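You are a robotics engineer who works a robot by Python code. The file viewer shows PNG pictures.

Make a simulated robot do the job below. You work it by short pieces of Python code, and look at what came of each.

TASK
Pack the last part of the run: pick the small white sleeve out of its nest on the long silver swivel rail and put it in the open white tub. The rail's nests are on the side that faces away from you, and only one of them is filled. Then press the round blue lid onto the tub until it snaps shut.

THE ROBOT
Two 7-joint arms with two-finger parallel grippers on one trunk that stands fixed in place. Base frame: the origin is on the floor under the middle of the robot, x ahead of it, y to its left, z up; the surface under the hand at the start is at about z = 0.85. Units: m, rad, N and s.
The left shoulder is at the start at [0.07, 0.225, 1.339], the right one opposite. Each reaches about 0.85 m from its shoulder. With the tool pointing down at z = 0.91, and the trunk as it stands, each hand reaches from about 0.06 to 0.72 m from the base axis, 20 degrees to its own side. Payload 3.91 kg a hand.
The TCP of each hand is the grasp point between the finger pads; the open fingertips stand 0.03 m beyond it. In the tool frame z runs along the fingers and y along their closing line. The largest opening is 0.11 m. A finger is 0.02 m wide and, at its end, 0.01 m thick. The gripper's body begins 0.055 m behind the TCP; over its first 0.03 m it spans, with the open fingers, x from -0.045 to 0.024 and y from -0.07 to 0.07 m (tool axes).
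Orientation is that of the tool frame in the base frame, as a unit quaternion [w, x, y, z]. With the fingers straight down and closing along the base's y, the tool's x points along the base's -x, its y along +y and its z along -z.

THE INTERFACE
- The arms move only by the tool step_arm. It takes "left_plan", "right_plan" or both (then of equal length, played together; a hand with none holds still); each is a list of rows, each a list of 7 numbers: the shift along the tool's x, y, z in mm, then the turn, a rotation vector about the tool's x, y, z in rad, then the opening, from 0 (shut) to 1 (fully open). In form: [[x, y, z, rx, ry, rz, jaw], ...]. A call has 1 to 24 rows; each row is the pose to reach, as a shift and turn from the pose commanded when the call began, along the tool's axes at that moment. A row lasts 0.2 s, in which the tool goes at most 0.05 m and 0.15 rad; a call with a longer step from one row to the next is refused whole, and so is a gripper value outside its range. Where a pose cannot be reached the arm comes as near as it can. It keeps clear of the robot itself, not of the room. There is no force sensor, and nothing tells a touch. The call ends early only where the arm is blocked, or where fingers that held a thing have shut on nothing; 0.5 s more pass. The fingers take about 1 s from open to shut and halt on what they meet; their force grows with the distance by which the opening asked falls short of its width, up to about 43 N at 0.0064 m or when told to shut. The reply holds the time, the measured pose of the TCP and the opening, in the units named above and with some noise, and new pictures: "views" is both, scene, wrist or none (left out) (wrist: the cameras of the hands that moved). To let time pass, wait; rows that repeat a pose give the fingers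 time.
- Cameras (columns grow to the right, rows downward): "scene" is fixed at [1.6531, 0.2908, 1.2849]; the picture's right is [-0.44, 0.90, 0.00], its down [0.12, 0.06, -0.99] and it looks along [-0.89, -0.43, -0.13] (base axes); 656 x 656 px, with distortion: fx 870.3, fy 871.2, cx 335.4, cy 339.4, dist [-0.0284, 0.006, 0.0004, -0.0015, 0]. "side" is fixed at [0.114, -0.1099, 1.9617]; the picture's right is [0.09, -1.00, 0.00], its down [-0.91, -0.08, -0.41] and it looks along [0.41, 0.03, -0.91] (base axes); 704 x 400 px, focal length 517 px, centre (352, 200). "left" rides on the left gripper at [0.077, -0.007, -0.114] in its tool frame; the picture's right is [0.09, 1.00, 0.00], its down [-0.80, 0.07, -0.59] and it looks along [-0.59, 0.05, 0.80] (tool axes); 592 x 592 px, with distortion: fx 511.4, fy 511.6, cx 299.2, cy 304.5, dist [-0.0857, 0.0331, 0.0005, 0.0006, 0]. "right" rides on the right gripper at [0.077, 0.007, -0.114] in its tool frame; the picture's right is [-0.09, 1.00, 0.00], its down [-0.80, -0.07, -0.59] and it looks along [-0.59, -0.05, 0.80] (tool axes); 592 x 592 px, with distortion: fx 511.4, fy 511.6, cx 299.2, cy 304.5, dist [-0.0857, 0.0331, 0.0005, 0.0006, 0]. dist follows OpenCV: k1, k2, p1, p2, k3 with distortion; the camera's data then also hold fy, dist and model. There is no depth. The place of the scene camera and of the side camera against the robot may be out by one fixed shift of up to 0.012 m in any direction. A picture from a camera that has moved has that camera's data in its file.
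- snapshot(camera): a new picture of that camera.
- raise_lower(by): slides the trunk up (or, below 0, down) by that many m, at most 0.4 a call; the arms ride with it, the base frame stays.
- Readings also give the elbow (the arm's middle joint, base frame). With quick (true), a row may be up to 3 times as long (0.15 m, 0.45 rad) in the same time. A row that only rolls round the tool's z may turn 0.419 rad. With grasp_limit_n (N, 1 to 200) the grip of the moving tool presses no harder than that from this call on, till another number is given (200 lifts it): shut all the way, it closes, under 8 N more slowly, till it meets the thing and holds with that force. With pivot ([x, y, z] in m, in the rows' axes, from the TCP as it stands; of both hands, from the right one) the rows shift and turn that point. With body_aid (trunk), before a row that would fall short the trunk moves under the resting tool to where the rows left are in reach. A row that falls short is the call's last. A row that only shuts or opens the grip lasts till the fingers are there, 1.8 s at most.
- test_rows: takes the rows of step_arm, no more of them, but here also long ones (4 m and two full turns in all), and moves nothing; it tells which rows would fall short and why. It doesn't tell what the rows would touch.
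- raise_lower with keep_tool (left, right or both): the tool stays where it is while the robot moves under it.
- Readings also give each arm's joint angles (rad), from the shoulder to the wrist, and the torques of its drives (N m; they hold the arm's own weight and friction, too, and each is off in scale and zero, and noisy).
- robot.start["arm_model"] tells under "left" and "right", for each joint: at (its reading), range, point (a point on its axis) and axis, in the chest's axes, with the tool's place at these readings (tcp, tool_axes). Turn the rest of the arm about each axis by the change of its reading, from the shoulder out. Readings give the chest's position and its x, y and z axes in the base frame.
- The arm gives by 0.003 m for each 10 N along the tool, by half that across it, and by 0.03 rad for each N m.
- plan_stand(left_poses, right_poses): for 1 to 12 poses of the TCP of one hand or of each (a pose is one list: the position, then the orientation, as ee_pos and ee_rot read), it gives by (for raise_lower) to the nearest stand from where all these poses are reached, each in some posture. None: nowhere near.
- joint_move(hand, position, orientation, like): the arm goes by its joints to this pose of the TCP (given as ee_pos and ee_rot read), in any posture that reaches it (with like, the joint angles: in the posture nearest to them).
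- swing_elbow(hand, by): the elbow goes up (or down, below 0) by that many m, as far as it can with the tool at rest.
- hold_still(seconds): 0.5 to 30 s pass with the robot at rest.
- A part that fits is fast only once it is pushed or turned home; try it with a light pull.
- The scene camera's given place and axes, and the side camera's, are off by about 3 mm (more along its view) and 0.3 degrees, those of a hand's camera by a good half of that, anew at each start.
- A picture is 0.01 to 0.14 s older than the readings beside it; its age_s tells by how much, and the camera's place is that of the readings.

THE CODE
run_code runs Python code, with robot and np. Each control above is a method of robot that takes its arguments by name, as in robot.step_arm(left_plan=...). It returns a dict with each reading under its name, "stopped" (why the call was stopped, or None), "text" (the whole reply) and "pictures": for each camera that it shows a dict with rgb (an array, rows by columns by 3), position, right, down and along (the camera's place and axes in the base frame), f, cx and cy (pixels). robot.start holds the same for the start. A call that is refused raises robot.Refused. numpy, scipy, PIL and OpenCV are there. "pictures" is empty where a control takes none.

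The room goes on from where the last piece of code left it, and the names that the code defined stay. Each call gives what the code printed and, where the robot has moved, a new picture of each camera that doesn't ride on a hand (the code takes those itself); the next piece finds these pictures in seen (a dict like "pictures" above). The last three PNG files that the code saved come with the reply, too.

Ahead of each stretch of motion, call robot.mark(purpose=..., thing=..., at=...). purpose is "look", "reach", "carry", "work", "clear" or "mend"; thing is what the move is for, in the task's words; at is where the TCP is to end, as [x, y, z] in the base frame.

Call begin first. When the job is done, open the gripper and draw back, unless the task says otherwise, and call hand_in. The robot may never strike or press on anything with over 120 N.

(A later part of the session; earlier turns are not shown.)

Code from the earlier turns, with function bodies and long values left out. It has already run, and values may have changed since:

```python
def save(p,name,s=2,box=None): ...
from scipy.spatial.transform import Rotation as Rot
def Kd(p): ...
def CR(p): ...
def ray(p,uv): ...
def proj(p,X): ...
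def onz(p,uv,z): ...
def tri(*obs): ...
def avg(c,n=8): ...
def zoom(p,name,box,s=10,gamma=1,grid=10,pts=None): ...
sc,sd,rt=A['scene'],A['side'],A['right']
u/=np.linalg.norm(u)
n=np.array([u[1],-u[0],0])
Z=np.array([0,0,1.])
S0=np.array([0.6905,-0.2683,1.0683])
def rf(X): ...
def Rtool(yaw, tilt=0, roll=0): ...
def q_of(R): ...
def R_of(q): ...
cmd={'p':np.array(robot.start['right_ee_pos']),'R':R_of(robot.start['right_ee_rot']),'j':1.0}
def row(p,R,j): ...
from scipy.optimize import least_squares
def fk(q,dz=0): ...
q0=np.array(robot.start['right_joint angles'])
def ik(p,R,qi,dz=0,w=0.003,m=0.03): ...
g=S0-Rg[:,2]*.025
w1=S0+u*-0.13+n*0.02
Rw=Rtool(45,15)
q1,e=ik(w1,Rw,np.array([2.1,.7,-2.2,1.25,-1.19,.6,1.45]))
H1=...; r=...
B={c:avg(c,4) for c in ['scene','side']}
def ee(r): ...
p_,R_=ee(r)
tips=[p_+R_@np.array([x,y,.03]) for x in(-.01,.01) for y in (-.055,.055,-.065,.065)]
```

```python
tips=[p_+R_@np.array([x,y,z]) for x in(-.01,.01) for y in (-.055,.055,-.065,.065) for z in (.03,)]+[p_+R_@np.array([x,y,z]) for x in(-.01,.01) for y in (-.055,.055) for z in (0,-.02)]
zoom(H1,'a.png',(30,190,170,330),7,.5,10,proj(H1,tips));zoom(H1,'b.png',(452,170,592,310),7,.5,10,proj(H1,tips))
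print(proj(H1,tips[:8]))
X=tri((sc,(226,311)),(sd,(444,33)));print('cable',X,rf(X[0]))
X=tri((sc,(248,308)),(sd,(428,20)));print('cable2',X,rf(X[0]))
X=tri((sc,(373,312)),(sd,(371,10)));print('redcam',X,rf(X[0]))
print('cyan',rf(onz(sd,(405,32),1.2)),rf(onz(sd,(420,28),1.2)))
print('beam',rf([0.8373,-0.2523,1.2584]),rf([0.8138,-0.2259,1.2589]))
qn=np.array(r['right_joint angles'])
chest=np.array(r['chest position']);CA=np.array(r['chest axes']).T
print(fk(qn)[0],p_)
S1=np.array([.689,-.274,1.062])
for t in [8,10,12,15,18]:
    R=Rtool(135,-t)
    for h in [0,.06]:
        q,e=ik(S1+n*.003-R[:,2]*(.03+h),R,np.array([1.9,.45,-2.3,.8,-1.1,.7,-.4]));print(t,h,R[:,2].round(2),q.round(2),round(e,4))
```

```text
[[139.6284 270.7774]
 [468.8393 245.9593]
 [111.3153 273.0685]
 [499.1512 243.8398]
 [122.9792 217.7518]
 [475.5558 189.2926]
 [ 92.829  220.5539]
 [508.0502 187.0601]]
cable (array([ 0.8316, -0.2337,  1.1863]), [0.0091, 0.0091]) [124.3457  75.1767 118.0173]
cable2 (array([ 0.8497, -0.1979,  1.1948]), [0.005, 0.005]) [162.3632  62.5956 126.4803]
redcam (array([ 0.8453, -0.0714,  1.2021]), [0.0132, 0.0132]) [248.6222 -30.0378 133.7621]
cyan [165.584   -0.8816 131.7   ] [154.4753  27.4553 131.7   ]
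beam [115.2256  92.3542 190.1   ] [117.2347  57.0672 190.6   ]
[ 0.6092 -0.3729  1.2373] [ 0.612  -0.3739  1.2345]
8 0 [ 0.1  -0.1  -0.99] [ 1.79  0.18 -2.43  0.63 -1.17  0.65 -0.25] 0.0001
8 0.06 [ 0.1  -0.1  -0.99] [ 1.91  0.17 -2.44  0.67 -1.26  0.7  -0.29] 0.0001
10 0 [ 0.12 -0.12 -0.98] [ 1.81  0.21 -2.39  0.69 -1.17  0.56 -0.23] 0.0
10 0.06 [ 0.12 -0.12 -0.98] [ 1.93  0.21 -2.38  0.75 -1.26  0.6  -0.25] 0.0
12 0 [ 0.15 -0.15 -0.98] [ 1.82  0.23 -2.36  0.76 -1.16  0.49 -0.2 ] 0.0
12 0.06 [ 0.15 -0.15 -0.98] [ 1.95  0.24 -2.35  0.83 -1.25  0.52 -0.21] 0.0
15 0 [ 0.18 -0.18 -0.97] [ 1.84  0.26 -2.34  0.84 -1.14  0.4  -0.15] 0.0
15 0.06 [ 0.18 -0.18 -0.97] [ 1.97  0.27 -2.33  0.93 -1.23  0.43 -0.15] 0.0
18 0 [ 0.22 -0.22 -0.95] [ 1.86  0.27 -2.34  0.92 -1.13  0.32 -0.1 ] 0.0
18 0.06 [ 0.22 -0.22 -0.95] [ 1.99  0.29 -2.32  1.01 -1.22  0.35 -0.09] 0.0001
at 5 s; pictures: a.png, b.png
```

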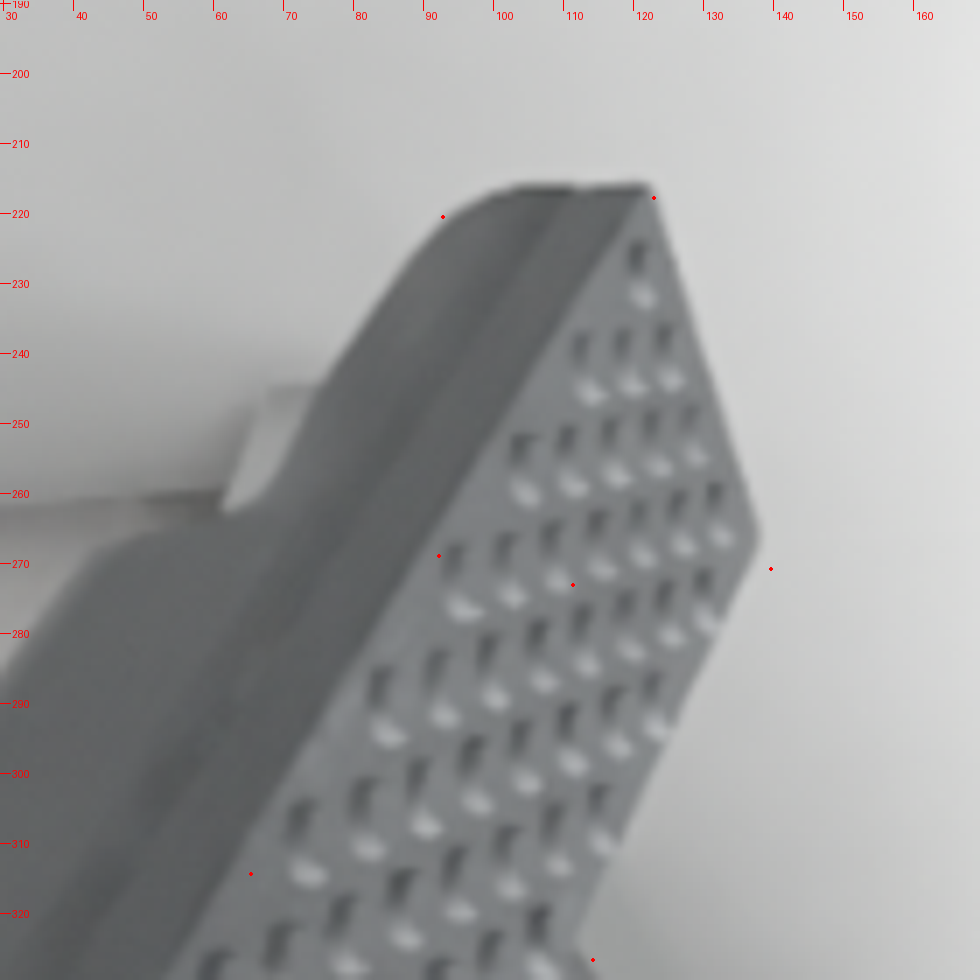

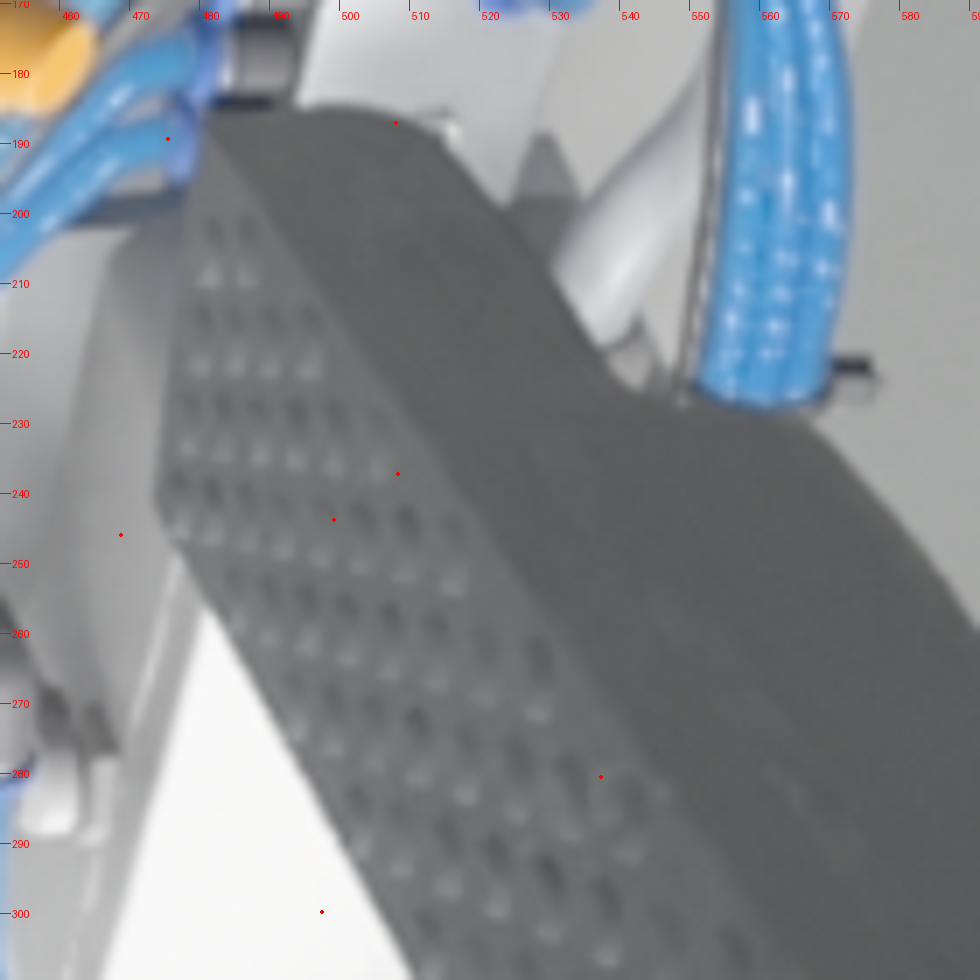

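```python
views={'sc':(sc,0),'sd':(sd,1),'H0':(rt,2),'H1':(H1,2)}
OBS={
 'endR':{'sc':(270,393.7),'sd':(459.7,130),'H1':(332,194.3)},
 'plate':{'sc':(213,429.5),'sd':(481.7,120.5),'H1':(222.3,164)},
 'bolt':{'sd':(473.3,121.2),'H1':(249,177),'sc':(228,425.5)},
 'boltB':{'sd':(470,144.7),'H1':(332.5,139.5),'sc':(265,401)},
 'tub':{'sc':(198.5,463.3),'sd':(544.6,228),'H0':(249.3,296.5)},
 'g1':{'sd':(499,193.7),'H0':(320,328.3),'sc':(205.5,523.5)},
 'g2':{'sd':(513.7,248.9),'H0':(290.7,246),'sc':(238.8,495.6)},
 'g3':{'sd':(503.5,267.9),'H0':(307.7,210.7)},
 'g4':{'sd':(457.6,198.2),'H0':(390.3,312.5),'sc':(268.5,529.5)},
 'lid':{'sd':(420,282),'H0':(469.5,160)},
}
T=lambda x,y,z:p_+R_@np.array([x,y,z])
KNOWN=[('H1',T(.01,-.055,.03),(122.3,215.7)),('H1',T(-.01,-.055,.03),(138.3,266.7)),('H1',T(.01,.055,.03),(480.5,186.3)),('H1',T(-.01,.055,.03),(473.5,241.7)),
 ('sc',T(-.01,-.055,.03),(200.2,277.8)),('sd',T(0,.064,.03),(502,141.8))]
def corr(p,k,x):
    d=x[6*k:6*k+6];M=CR(p);p2=dict(p);p2['position']=np.array(p['position'])+M@d[:3]
    M2=M@Rot.from_rotvec(d[3:]).as_matrix();p2['right'],p2['down'],p2['along']=M2.T;return p2
def BA():
    names=list(OBS);X0=np.array([tri(*[(views[v][0],uv) for v,uv in OBS[nm].items()])[0] for nm in names])
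    sig=np.array([.007]*3+[.005]*3+[.007]*3+[.005]*3+[.002]*3+[.003]*3)
    def f(x):
        C={v:corr(p,k,x) for v,(p,k) in views.items()};res=[x[:18]/sig]
        for i,nm in enumerate(names):
            for v,uv in OBS[nm].items(): res.append((proj(C[v],x[18+3*i:21+3*i])[0]-uv)/(0.5 if views[v][1]<2 else 1.0))
        for v,X,uv in KNOWN: res.append((proj(C[v],X)[0]-uv)/(0.7 if views[v][1]<2 else 2))
        return np.concatenate(res)
    s=least_squares(f,np.r_[np.zeros(18),X0.ravel()],x_scale=.003)
    print('rms',np.sqrt(np.mean(s.fun**2)),np.abs(s.fun).max());print(s.x[:18].reshape(3,6))
    return s.x[:18],{nm:s.x[18+3*i:21+3*i] for i,nm in enumerate(names)}
cal,PT=BA()
for k,v in PT.items():print(k,v,rf(v))
C={v:corr(p,k,cal) for v,(p,k) in views.items()}
S1=PT['endR']+u*.012;print(S1)
a=onz(C['sd'],(350,47.5),1.095);b=onz(C['sd'],(447,139.3),1.095);print(np.degrees(np.arctan2(*(a-b)[1::-1])))
a=onz(C['H1'],(337,322),1.055);b=onz(C['H1'],(333.3,227),1.055);print(np.degrees(np.arctan2(*(a-b)[1::-1])))
from scipy.spatial.transform import Slerp
from scipy.interpolate import CubicSpline
def path(wps,N,ease=True):
    """wps: list of (s,p,R,j) with s in (0,1]; smooth rows from the commanded pose"""
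    ss=[0]+[w[0] for w in wps];ps=[cmd['p']]+[w[1] for w in wps];Rs=[cmd['R']]+[w[2] for w in wps];js=[cmd['j']]+[w[3] for w in wps]
    from scipy.interpolate import PchipInterpolator
    cs=PchipInterpolator(ss,np.array(ps));sl=Slerp(ss,Rot.from_matrix(Rs));out=[]
    for t in np.linspace(0,1,N+1)[1:]:
        s=min(1,.4*t+.6*(3*t*t-2*t**3)) if ease else t
        out.append((cs(s),sl(s).as_matrix(),float(np.interp(s,ss,js))))
    return out
def chk(pl):
    a=[(cmd['p'],cmd['R'])]+[(p,R) for p,R,j in pl]
    print('max step',max(np.linalg.norm(a[i+1][0]-a[i][0]) for i in range(len(pl))),max(Rot.from_matrix(a[i][1].T@a[i+1][1]).magnitude() for i in range(len(pl))))
    print(robot.test_rows(right_plan=[row(*x) for x in pl])['text'])
def go(pl,**kw):
    global r
    r=robot.step_arm(right_plan=[row(*x) for x in pl],**kw)
    cmd.update(p=np.array(pl[-1][0]),R=np.array(pl[-1][1]),j=pl[-1][2])
    p,R=ee(r);print('stopped',r['stopped'],'t',r['time'],'pos',p,'err mm',((p-cmd['p'])*1000).round(1),'rot err',Rot.from_matrix(cmd['R'].T@R).as_rotvec().round(3),'w',r['right_gripper_width'],'\nq',r['right_joint angles'],'tau',r['right_joint torques'],'elbow',r['right_elbow'],'chest',r['chest position'])
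    return r
Rg=Rtool(135,-12)
pre=S1+n*.008-Rg[:,2]*.03+Z*.055
pl=path([(1,pre,Rg,.034/.11)],16);chk(pl)
```

```text
rms 0.45139570104544074 1.5725567401673288
[[-0.0005  0.0044 -0.0013 -0.0017 -0.0043 -0.0002]
 [-0.0015  0.0021  0.0048 -0.0035  0.0026  0.0018]
 [-0.001   0.0007  0.002  -0.0001  0.0026 -0.0007]]
endR [ 0.6812 -0.2813  1.06  ] [-15.7853   2.6598  -8.2755]
plate [ 0.7345 -0.3358  1.0178] [-16.5512  78.8979 -50.5406]
bolt [ 0.7279 -0.3168  1.0236] [ -7.7638  60.7527 -44.6981]
boltB [ 0.6575 -0.303   1.0446] [-47.8092   1.2509 -23.6668]
tub [ 0.545  -0.4938  0.9059] [-262.303    56.8738 -162.4492]
g1 [ 0.6453 -0.4131  0.8511] [-134.2584   70.5857 -217.2365]
g2 [ 0.5114 -0.4413  0.8508] [-248.9753   -4.0355 -217.4773]
g3 [ 0.465  -0.4171  0.8523] [-264.6977  -53.9144 -216.017 ]
g4 [ 0.6266 -0.3174  0.8509] [ -79.8735  -10.3633 -217.4148]
lid [ 0.4165 -0.2336  0.8557] [-169.4185 -218.0999 -212.6197]
[ 0.6897 -0.2729  1.06  ]
44.892344766773576
45.050460390890684
max step 0.012641995283632005 0.13158108816308015
every row is in reach
at 5 s; pictures: scene, side
```

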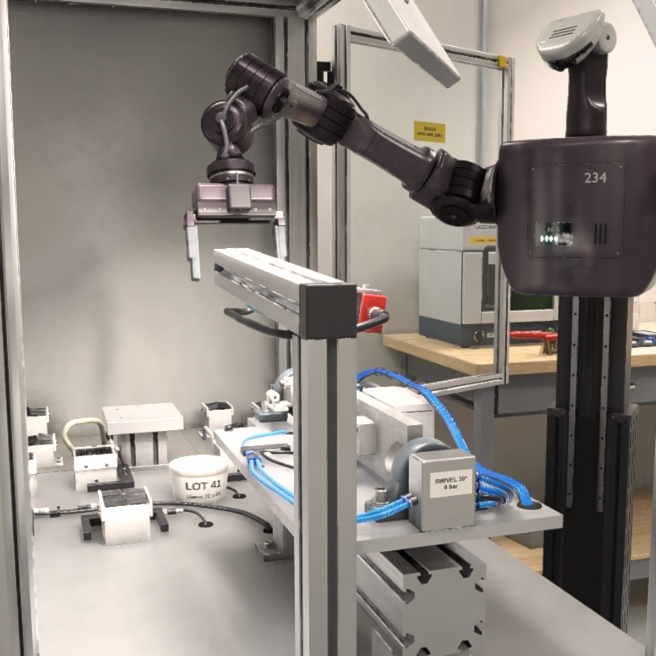

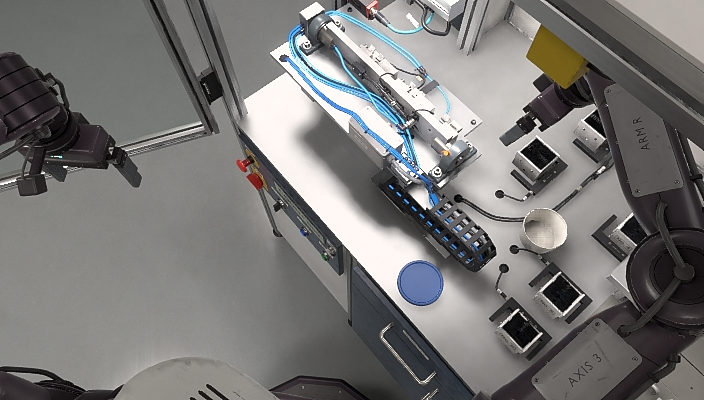

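```python
robot.mark(purpose='reach',thing='small white sleeve',at=[float(x) for x in S1+n*.003-Rg[:,2]*.03])
go(pl)
H2=avg('right',6);h2=corr(H2,2,cal)
zoom(H2,'a.png',(0,0,592,400),2.4,1,50,proj(h2,[S1-u*.012,S1+u*.012]))
c=proj(h2,S1)[0].astype(int);print(c)
zoom(H2,'b.png',(c[0]-110,max(0,c[1]-50),c[0]+110,c[1]+110),6,2,10,proj(h2,[S1-u*.012,S1+u*.012]))
```

```text
stopped None t 8.9 pos [ 0.6913 -0.2728  1.1452] err mm [0.4 1.3 0.8] rot err [ 0.005 -0.003 -0.003] w 0.0332 
q [1.93, 0.204, -2.433, 0.754, -1.196, 0.602, -0.218] tau [19.51, 0.04, 3.6, -6.5, 0.06, -0.24, 0.2] elbow [0.3517, -0.2731, 1.4278] chest [0.0058, 0.0005, 1.3391]
[308 206]
at 9 s; pictures: scene, side, a.png, b.png
```

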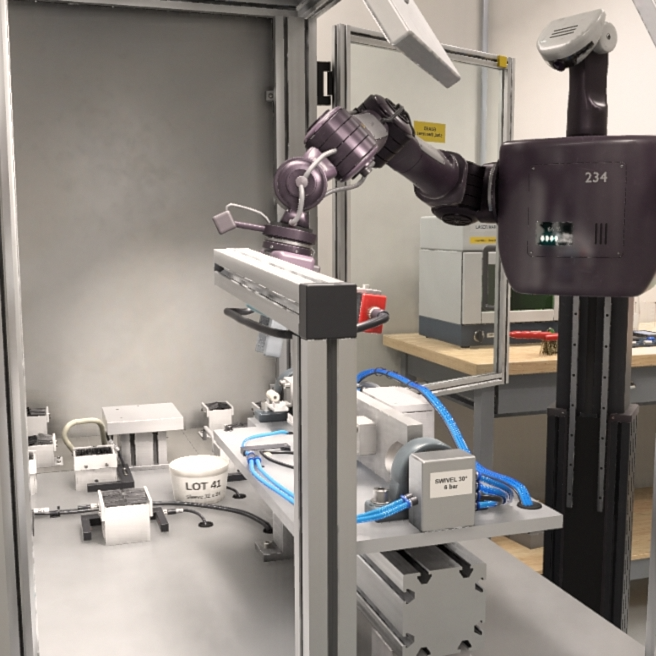

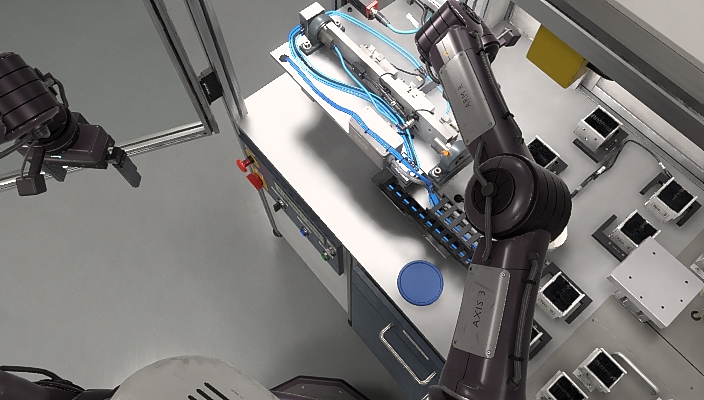

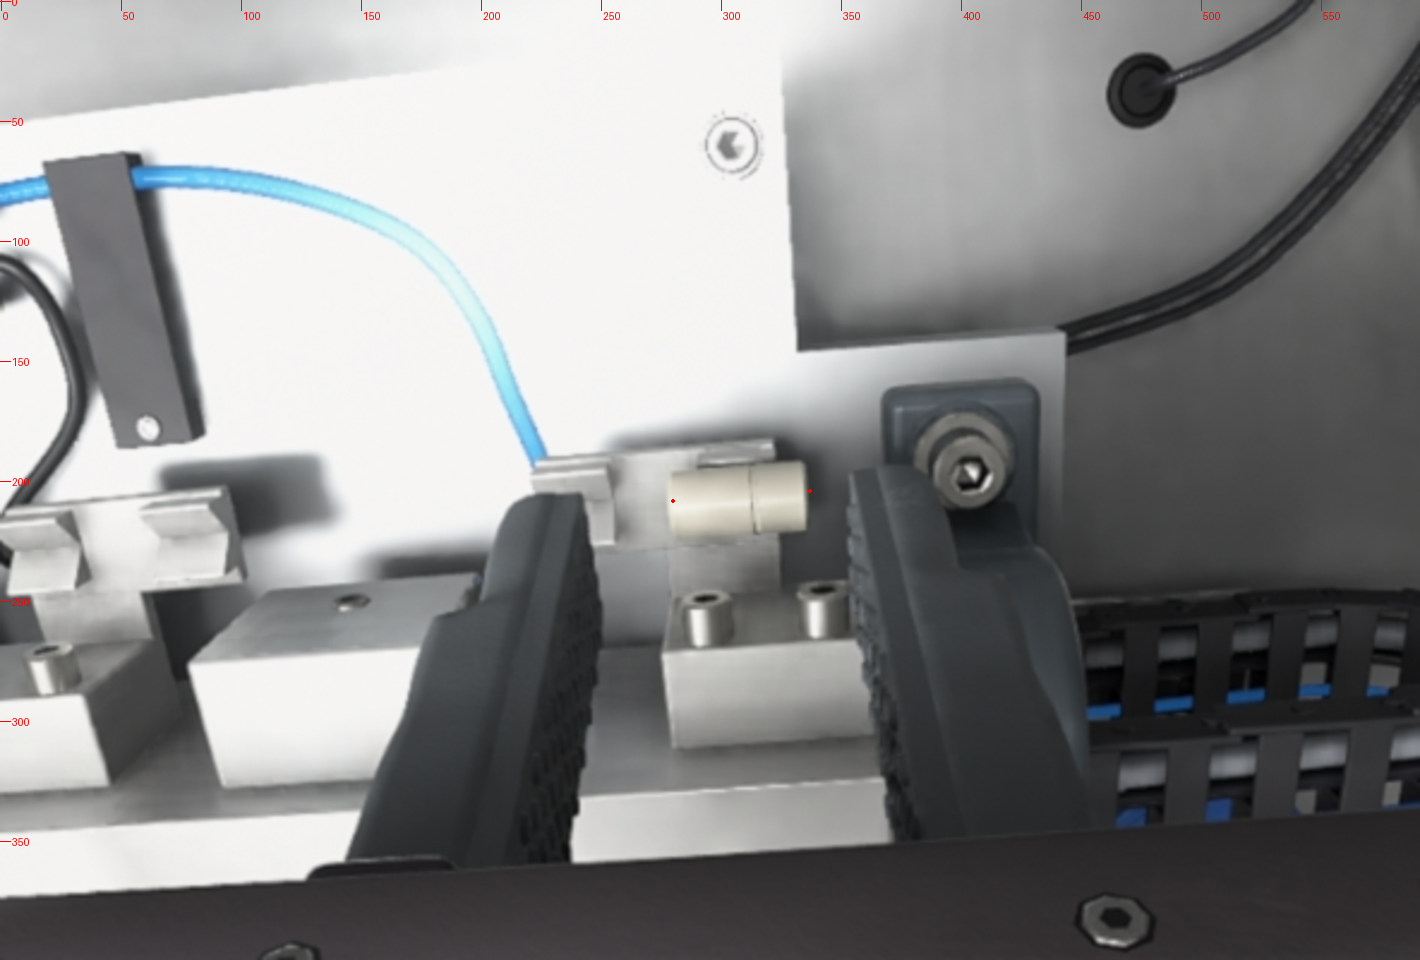

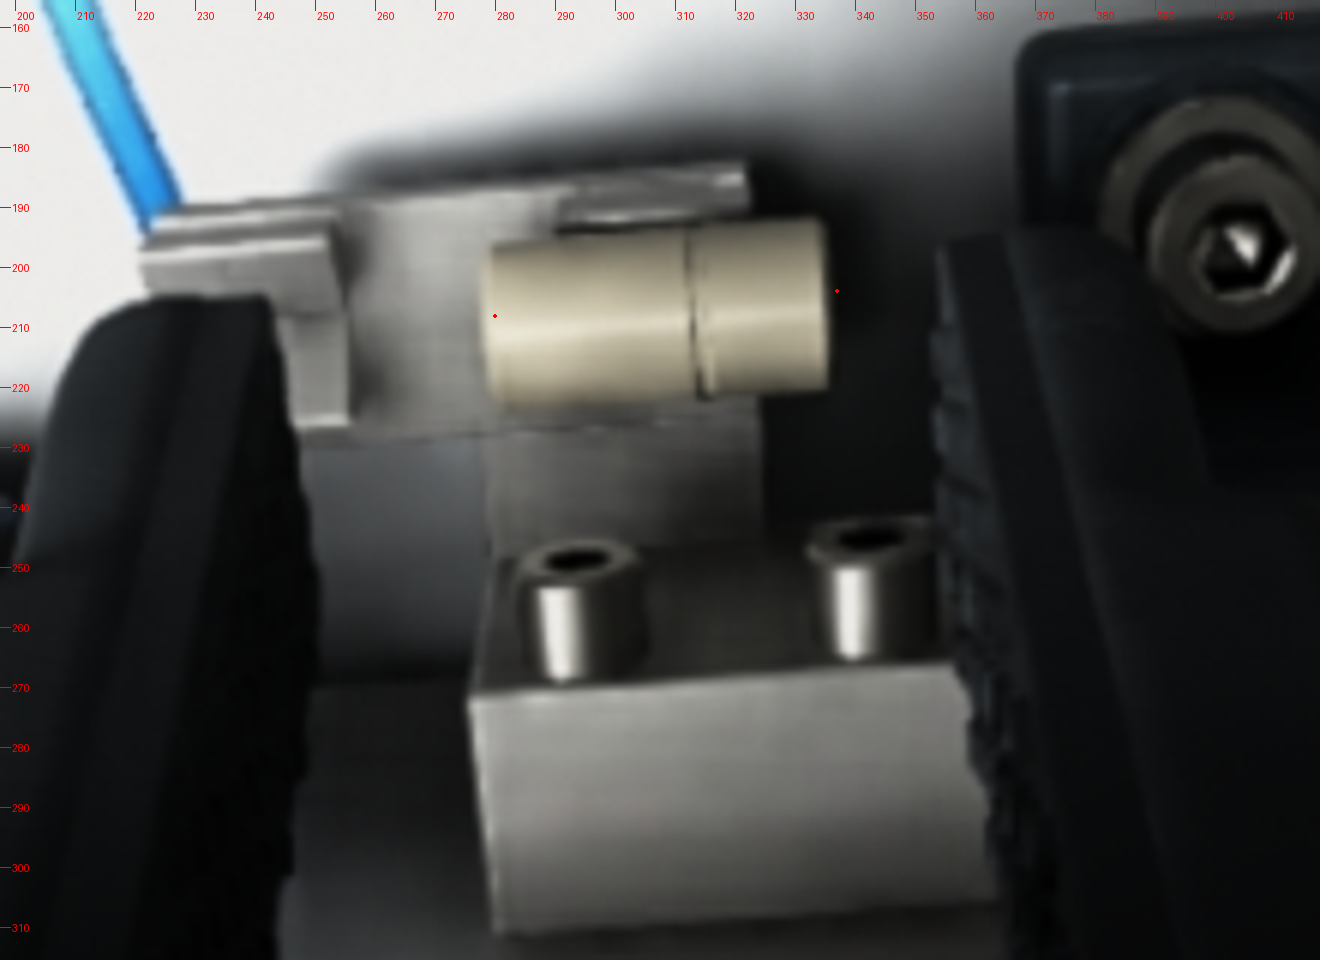

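```python
views['H2']=(H2,2)
OBS['endR']['H2']=(334.5,206.2);OBS['bolt']['H2']=(304,60);OBS['boltB']['H2']=(403.5,196.5);OBS['g1']['H2']=(474.5,37.5)
OBS['endL']={'H2':(278.5,209.8),'sc':(274.6,396.9)}
OBS['earN']={'H2':(255.5,226),'H1':(343.8,230.5)}
OBS['earF']={'H2':(252,194.5),'H1':(325,231.5)}
OBS['earF2']={'H2':(220.7,197.3),'H1':(326.3,244.3)}
OBS['blk']={'H2':(275.7,271.7),'H1':(365.5,241.3)}
OBS['blk2']={'H2':(279.7,311),'H1':(392.3,239.3)}
OBS['big']={'H2':(78.3,276),'H1':(356.7,318.8)}
OBS['clip']={'H2':(61.3,177.7),'H1':(315.8,287.7)}
OBS['pl2']={'H2':(443,137.5),'H1':(295.5,87)}
cal,PT=BA();C={v:corr(p,k,cal) for v,(p,k) in views.items()}
S0=(PT['endR']+PT['endL'])/2;print(S0)
for k,v in PT.items():print(k,v,rf(v).round(1))
for nm,a,b in [('boltL',(293.7,248.5),(354.3,227.5)),('boltR',(342.5,245),(354.3,204.5))]:
    X=tri((C['H2'],a),(C['H1'],b));print(nm,rf(X[0]).round(1),X[1])
print('big near corner',rf(onz(C['H1'],(357,283.5),PT['big'][2])).round(1))
p_,R_=ee(r)
w=r['right_gripper_width']/2
tips=[p_+R_@np.array([x,y,.03]) for x in(-.01,.01) for y in (-w,w)]
print([rf(t).round(1) for t in tips],proj(C['H2'],tips))
B=avg('scene',4);zoom(B,'a.png',(235,320,315,420),11,1.5,10,proj(C['sc'],tips+[PT['endL'],PT['endR'],PT['earF2']]))
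```

```text
rms 0.4391650966027642 1.9543372013719136
[[ 0.0014  0.0055 -0.0054 -0.0012 -0.0049 -0.0005]
 [-0.0003  0.0027  0.005  -0.0032  0.0006  0.0008]
 [-0.001   0.0006  0.002  -0.0003  0.0042 -0.0004]]
[ 0.6895 -0.2719  1.0595]
endR [ 0.6811 -0.2803  1.0593] [-11.8  -0.   -0.1]
plate [ 0.7348 -0.3349  1.0168] [-12.5  76.6 -42.7]
bolt [ 0.7284 -0.3155  1.0226] [ -3.3  58.3 -36.9]
boltB [ 0.6576 -0.3016  1.0438] [-43.6  -1.5 -15.6]
tub [ 0.5456 -0.4929  0.905 ] [-258.    54.8 -154.5]
g1 [ 0.6461 -0.412   0.85  ] [-129.7   68.5 -209.5]
g2 [ 0.5119 -0.4403  0.8499] [-244.7   -6.2 -209.6]
g3 [ 0.4654 -0.4161  0.8517] [-260.5  -56.2 -207.7]
g4 [ 0.6272 -0.3161  0.8499] [ -75.3  -12.7 -209.6]
lid [ 0.4164 -0.2326  0.856 ] [-165.6 -220.7 -203.5]
endL [ 0.698  -0.2636  1.0596] [11.8  0.   0.1]
earN [ 0.7008 -0.2511  1.0577] [22.6 -6.8 -1.8]
earF [ 0.7104 -0.2608  1.0572] [22.6  6.8 -2.2]
earF2 [ 0.7198 -0.2509  1.0564] [36.2  6.5 -3.1]
blk [ 0.6851 -0.2479  1.0793] [ 13.8 -20.1  19.8]
blk2 [ 0.6726 -0.2352  1.0789] [ 13.9 -37.9  19.5]
big [ 0.7456 -0.1958  1.0838] [ 93.4 -14.3  24.3]
clip [ 0.7852 -0.2002  1.0274] [118.4  16.8 -32.1]
pl2 [ 0.6558 -0.3328  1.0176] [-66.9  19.3 -41.9]
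boltL [  6.1 -12.9  13.7] [0.0001, 0.0001]
boltR [-13.8 -12.9  13.7] [0.0001, 0.0001]
big near corner [ 51.  -14.   24.3]
[array([17.4, -1.9, 54.4]), array([-15.8,  -1.7,  54.2]), array([17.4, 17.7, 58.5]), array([-15.8,  17.9,  58.3])] [[253.1344 258.1955]
 [354.6754 250.4205]
 [244.1324 202.3272]
 [353.0771 193.4151]]
at 9 s; pictures: a.png
```

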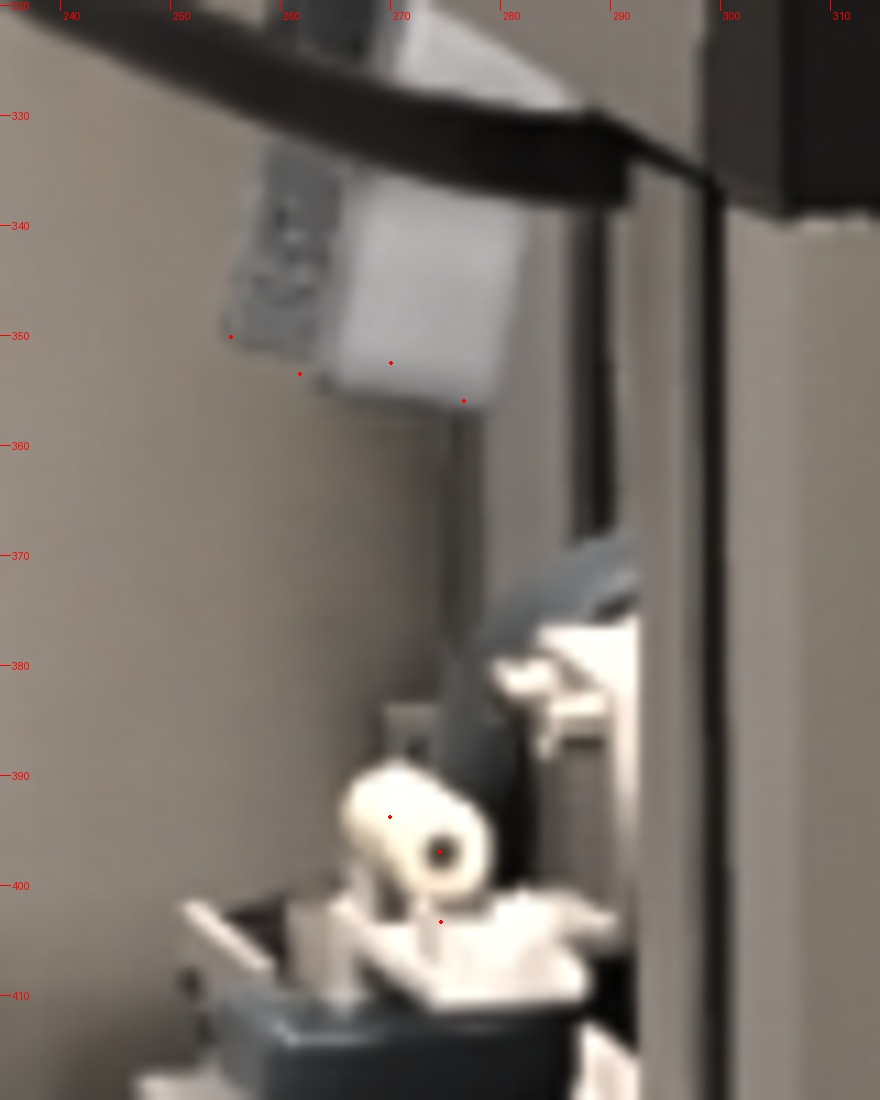

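```python
Rg=Rtool(135,-9)
g=S0+n*.0035-Rg[:,2]*.03-u*.0006-Z*.0003
robot.mark(purpose='reach',thing='small white sleeve',at=[float(x) for x in g])
pl=path([(1,g,Rg,cmd['j'])],7);chk(pl);go(pl)
def tipsrf():
    p_,R_=ee(r);w=r['right_gripper_width']/2
    return [p_+R_@np.array([x,y,.03]) for x in(-.01,.01) for y in (-w,w)]
print([rf(t).round(1) for t in tipsrf()])
H3=avg('right',3);zoom(H3,'a.png',(180,150,420,330),5,1,10)
B=avg('scene',4);zoom(B,'b.png',(240,350,310,420),13,1.5,10)
```

```text
max step 0.01029414411358607 0.009678181449834435
every row is in reach
stopped None t 11.2 pos [ 0.6886 -0.2719  1.0884] err mm [ 0.3 -0.4 -0.4] rot err [ 0.004  0.004 -0.002] w 0.0332 
q [1.799, 0.222, -2.337, 0.691, -1.199, 0.529, -0.26] tau [20.32, -0.06, 3.89, -5.81, 0.1, -0.27, 0.2] elbow [0.3595, -0.2766, 1.3929] chest [0.0082, 0.0008, 1.3382]
[array([16. , -5.8, -2.2]), array([-17.2,  -5.7,  -2.3]), array([16.1, 13.9,  1. ]), array([-17.1,  14.1,   0.9])]
at 11 s; pictures: scene, side, a.png, b.png
```

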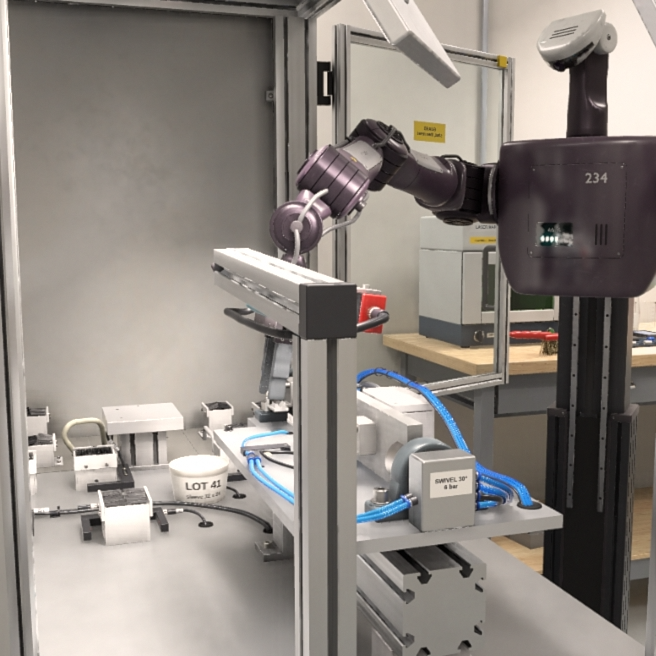

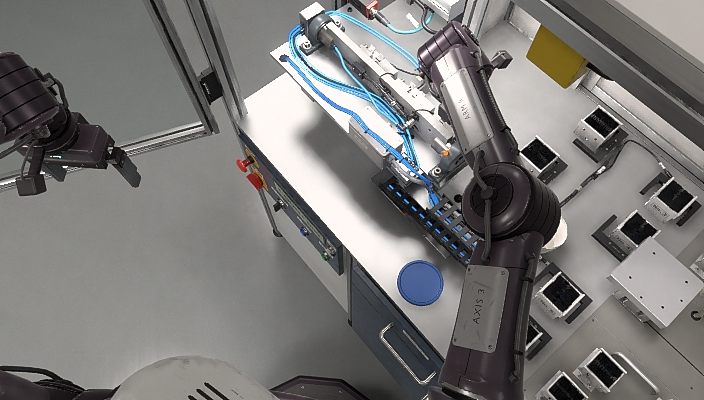

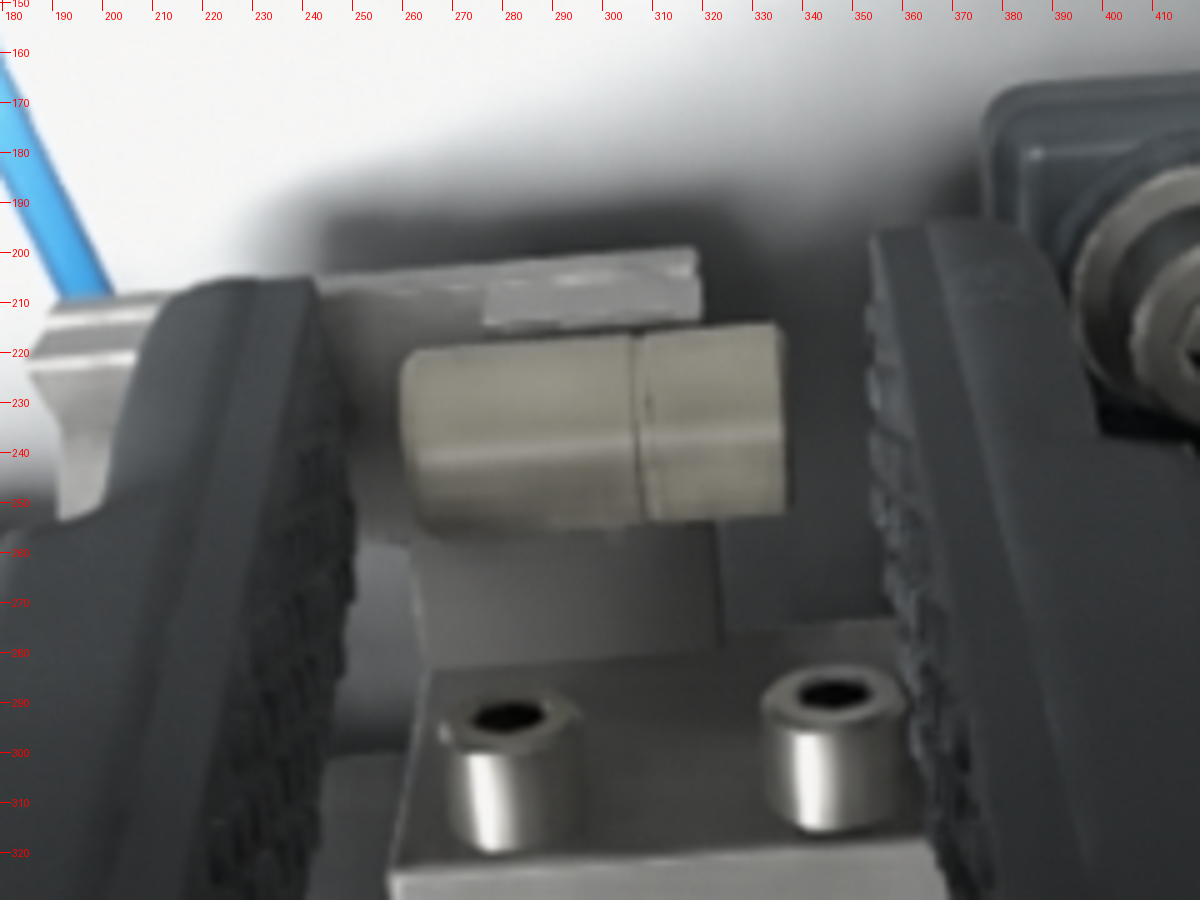

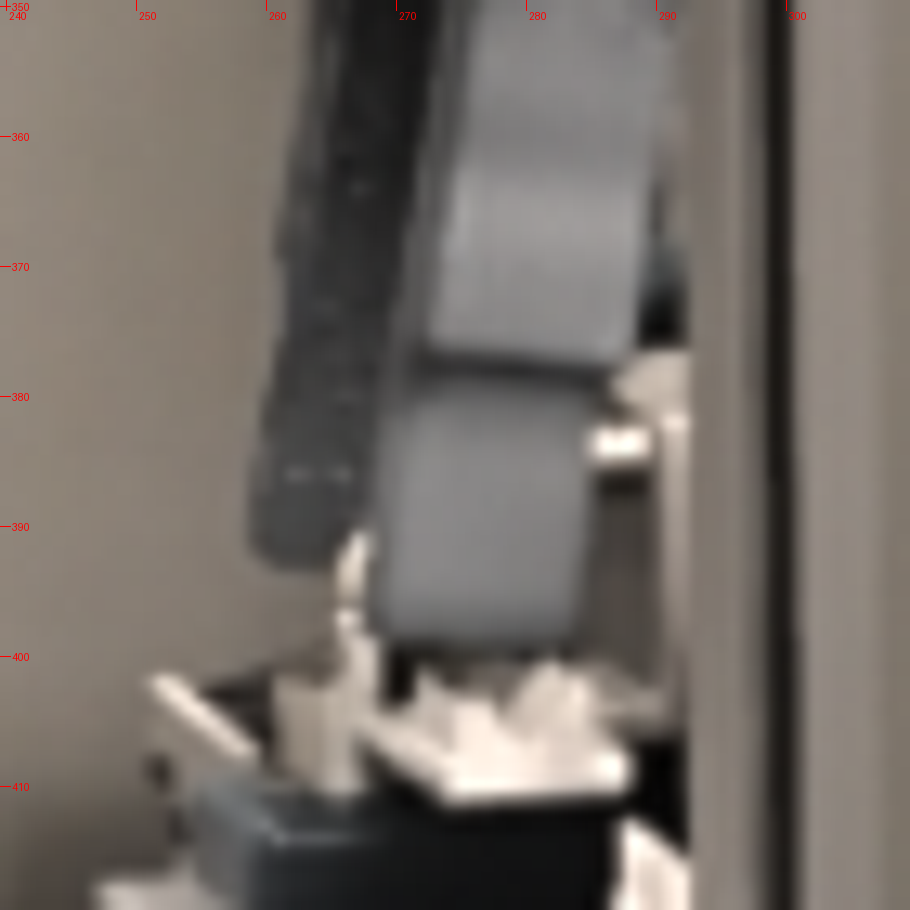

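```python
go([(cmd['p'],cmd['R'],0.0)],grasp_limit_n=14)
H4=avg('right',2);zoom(H4,'a.png',(180,150,420,330),4,1,10)
TUB=PT['tub'].copy()
chest=np.array(r['chest position']);CA=np.array(r['chest axes']).T
# tub size
for nm,uvs in [('H0',[(209.7,295),(288.7,297),(247,264),(252,329)]),('sd',[(522.5,225),(567,232),(541,207.7),(549,248.7)]),('sc',[(168.5,464.3),(228.5,462)])]:
    print(nm,[(onz(C[nm],uv,TUB[2])-TUB).round(4) for uv in uvs],[np.linalg.norm(onz(C[nm],uv,TUB[2])-TUB).round(4) for uv in uvs])
for a,b in [((475,271.5),(381,202.5)),((496,254),(349,235)),((426,208),(495,317)),((445,258),(426,216))]:
    X=tri((C['sd'],a),(C['H0'],b));print('chain',X,rf(X[0]).round(0))
```

```text
stopped None t 12.8 pos [ 0.6895 -0.2718  1.0892] err mm [ 1.2 -0.3  0.4] rot err [-0.002 -0.005 -0.004] w 0.0232 
q [1.794, 0.211, -2.346, 0.668, -1.204, 0.55, -0.272] tau [19.59, -0.95, 3.3, -5.51, -0.1, -0.09, 0.19] elbow [0.3632, -0.2711, 1.3923] chest [0.008, 0.0008, 1.3382]
H0 [array([-0.0065, -0.0467,  0.    ]), array([0.0046, 0.0467, 0.    ]), array([-0.0455,  0.0039,  0.    ]), array([ 0.0494, -0.0037,  0.    ])] [np.float64(0.0471), np.float64(0.0469), np.float64(0.0456), np.float64(0.0496)]
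sd [array([ 0.0032,  0.0473, -0.    ]), array([-0.005 , -0.0479, -0.    ]), array([ 0.0479,  0.0046, -0.    ]), array([-0.0466, -0.0065, -0.    ])] [np.float64(0.0474), np.float64(0.0482), np.float64(0.0482), np.float64(0.047)]
sc [array([ 0.0259, -0.0391,  0.    ]), array([-0.0275,  0.0387,  0.    ])] [np.float64(0.0469), np.float64(0.0475)]
chain (array([ 0.4319, -0.339 ,  0.9154]), [0.0001, 0.0001]) [-230. -134. -144.]
chain (array([ 0.4639, -0.3765,  0.9304]), [0.0052, 0.0052]) [-234.  -85. -129.]
chain (array([ 0.5389, -0.2266,  0.9816]), [0.0011, 0.0011]) [ -75. -138.  -78.]
chain (array([ 0.4686, -0.2828,  0.8799]), [0.001, 0.001]) [-164. -148. -180.]
at 13 s; pictures: scene, side, a.png
```

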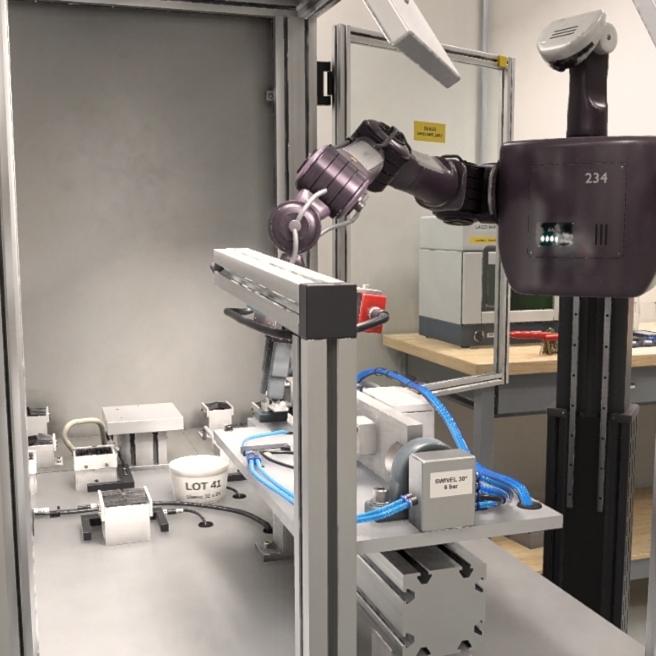

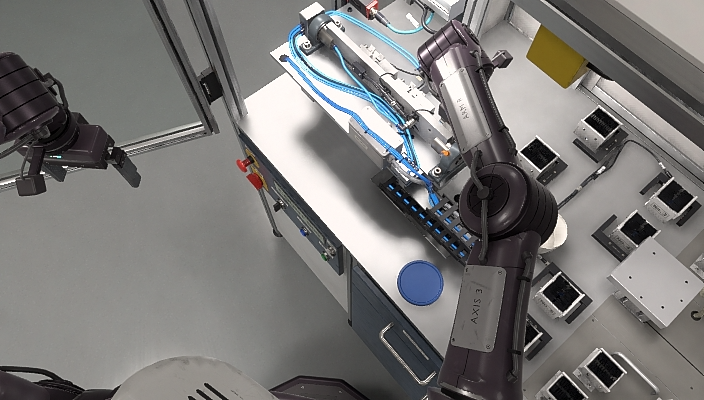

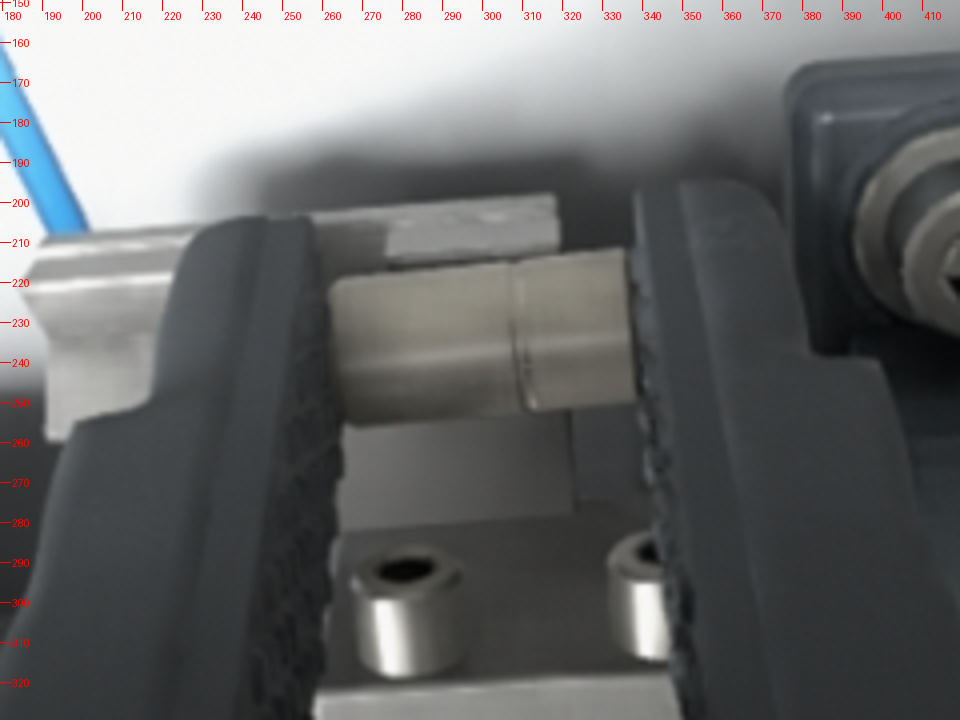

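```python
Rt=Rtool(65,0)
robot.mark(purpose='carry',thing='small white sleeve',at=[float(TUB[0]),float(TUB[1]),0.891])
p0=cmd['p'].copy()
def mixR(Ra,Rb,s): return Slerp([0,1],Rot.from_matrix([Ra,Rb]))(s).as_matrix()
top=np.array([TUB[0],TUB[1],0.975])
pl=path([(.20,p0+Z*.045+n*.006,Rg,0),(.42,p0+Z*.06+n*.04-u*.085,mixR(Rg,Rt,.275),0),(.78,top+Z*.085+u*.02,mixR(Rg,Rt,.725),0),(1,top,Rt,0)],18)
for x in pl:print(rf(x[0]+x[1][:,2]*.03).round(0))
chk(pl)
if 'every row' in robot.test_rows(right_plan=[row(*x) for x in pl])['text']:
    go(pl)
    H5=avg('right',5);h5=corr(H5,2,cal)
    circ=lambda c,R,N=48:[np.array(c)+R*np.array([np.cos(a),np.sin(a),0]) for a in np.linspace(0,2*np.pi,N,endpoint=False)]
    zoom(H5,'a.png',(0,0,592,400),2.4,1,50,proj(h5,circ(TUB,.0474)))
```

```text
[0. 5. 8.]
[ 1.  6. 18.]
[ 1.  7. 30.]
[ 0.  9. 40.]
[-3. 11. 47.]
[-24.  20.  53.]
[-57.  33.  58.]
[-89.  43.  59.]
[-123.   49.   53.]
[-160.   53.   37.]
[-194.   55.   16.]
[-222.   56.   -7.]
[-238.   56.  -28.]
[-246.   56.  -48.]
[-252.   55.  -68.]
[-256.   55.  -87.]
[-258.   55. -102.]
[-258.   55. -114.]
max step 0.04081750245777064 0.11077103946137873
every row is in reach
stopped None t 17.6 pos [ 0.546  -0.4926  0.9749] err mm [ 0.4  0.3 -0.1] rot err [ 0.001 -0.002 -0.002] w 0.0231 
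q [1.623, 0.895, -2.115, 0.958, -1.157, 0.309, 0.555] tau [15.77, -0.26, 5.8, -3.48, -0.15, -0.04, 0.14] elbow [0.2701, -0.4486, 1.3388] chest [0.0056, -0.0012, 1.34]
at 18 s; pictures: scene, side, a.png
```

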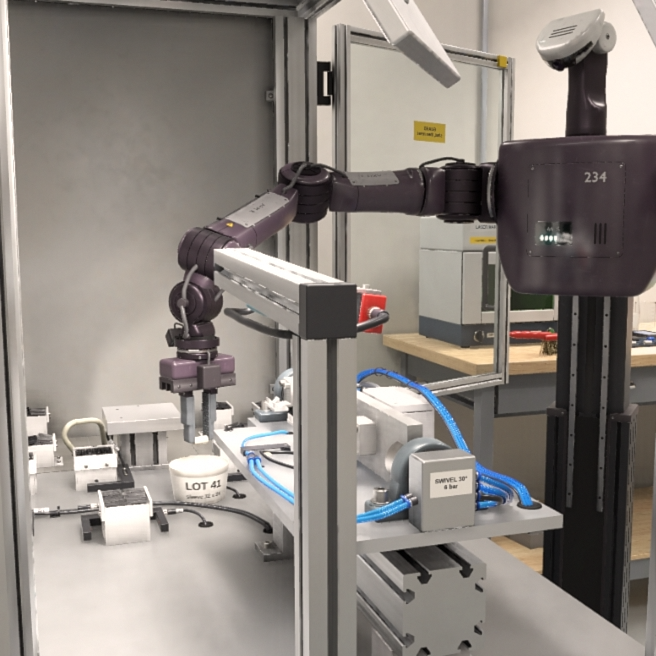

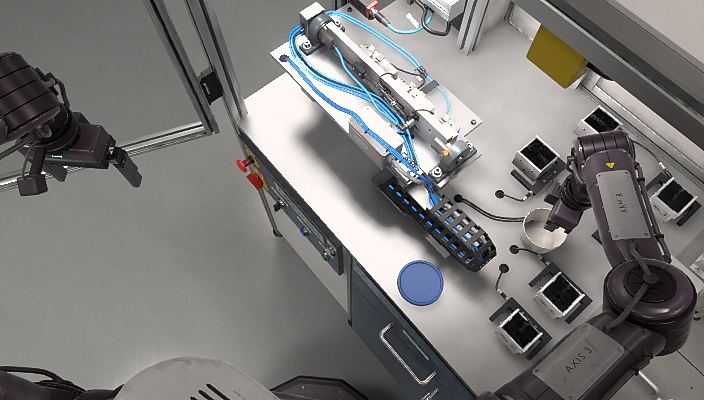

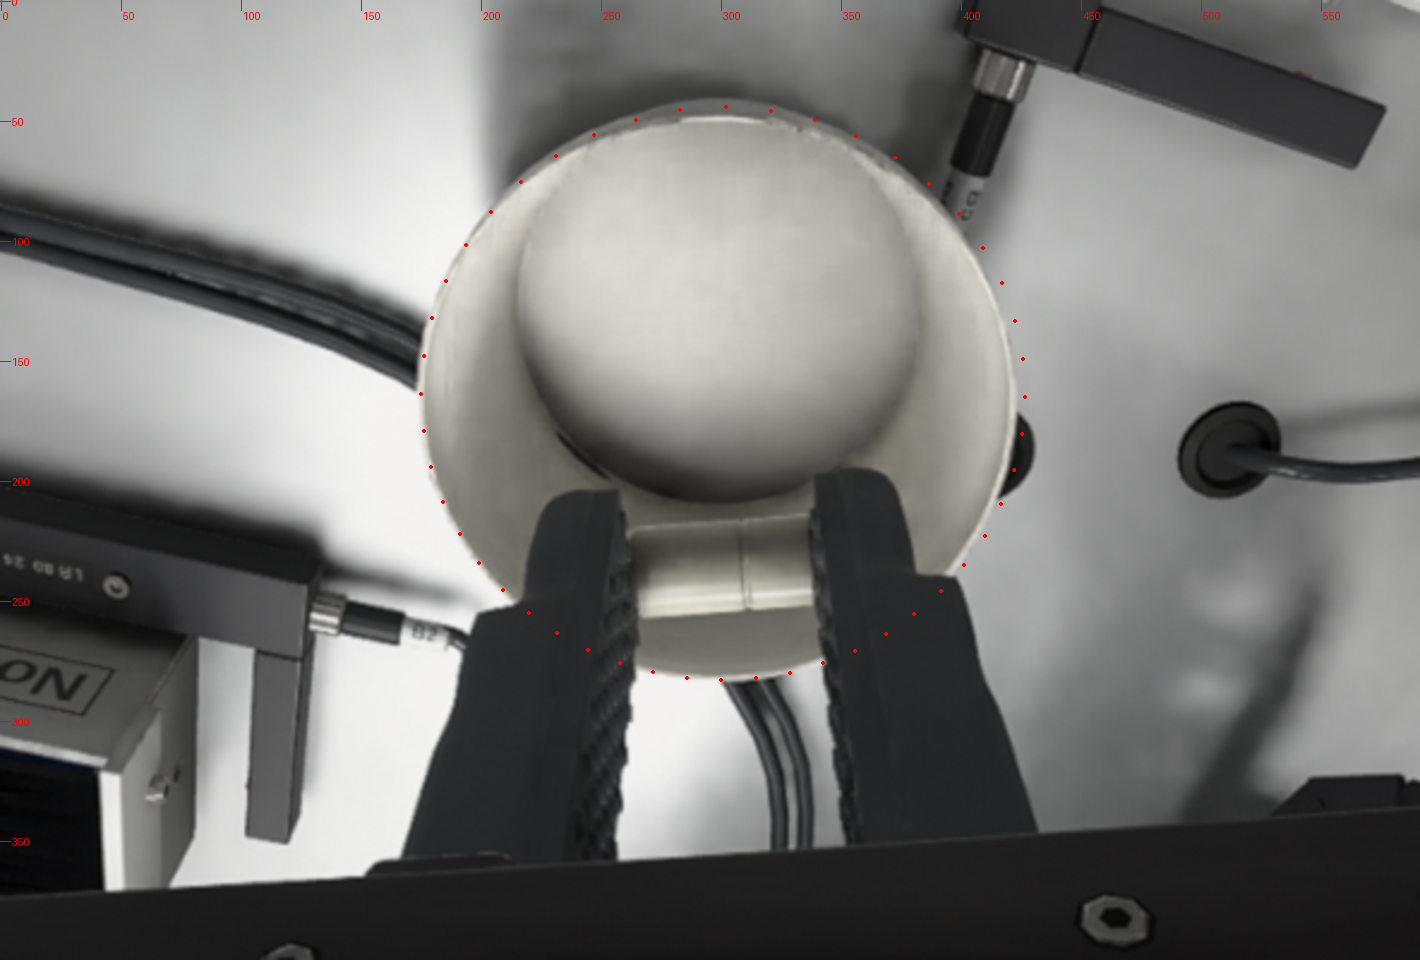

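```python
fl=[(215,120),(222,163),(240,187),(270,204),(300,208.5),(330,204),(370,172),(383,130),(375,92)]
for z in [.85,.853,.856,.86]:
    X=np.array([onz(h5,uv,z) for uv in fl])[:,:2]
    s=least_squares(lambda c:np.linalg.norm(X-c[:2],axis=1)-c[2],[*TUB[:2],.04]);print(z,s.x,(s.x[:2]-TUB[:2]))
dn=np.array([TUB[0]+.0003,TUB[1]-.0003,0.8905])
go(path([(1,dn,Rt,0)],7))
H6=avg('right',5);h6=corr(H6,2,cal);zoom(H6,'a.png',(0,0,592,400),2.4,1,50,proj(h6,circ(TUB,.0474)))
```

```text
0.85 [ 0.5464 -0.4931  0.0394] [ 0.0008 -0.0002]
0.853 [ 0.5459 -0.494   0.0389] [ 0.0004 -0.0011]
0.856 [ 0.5454 -0.4948  0.0384] [-0.0001 -0.0019]
0.86 [ 0.5448 -0.496   0.0377] [-0.0008 -0.003 ]
stopped None t 19.6 pos [ 0.5475 -0.4929  0.8906] err mm [1.6 0.3 0.1] rot err [ 0.001 -0.002 -0.002] w 0.0231 
q [1.395, 0.777, -2.098, 0.756, -0.995, 0.36, 0.557] tau [16.16, 2.52, 4.61, -3.68, -0.1, -0.15, 0.22] elbow [0.2896, -0.4224, 1.2917] chest [0.0056, -0.0011, 1.34]
at 20 s; pictures: scene, side, a.png
```

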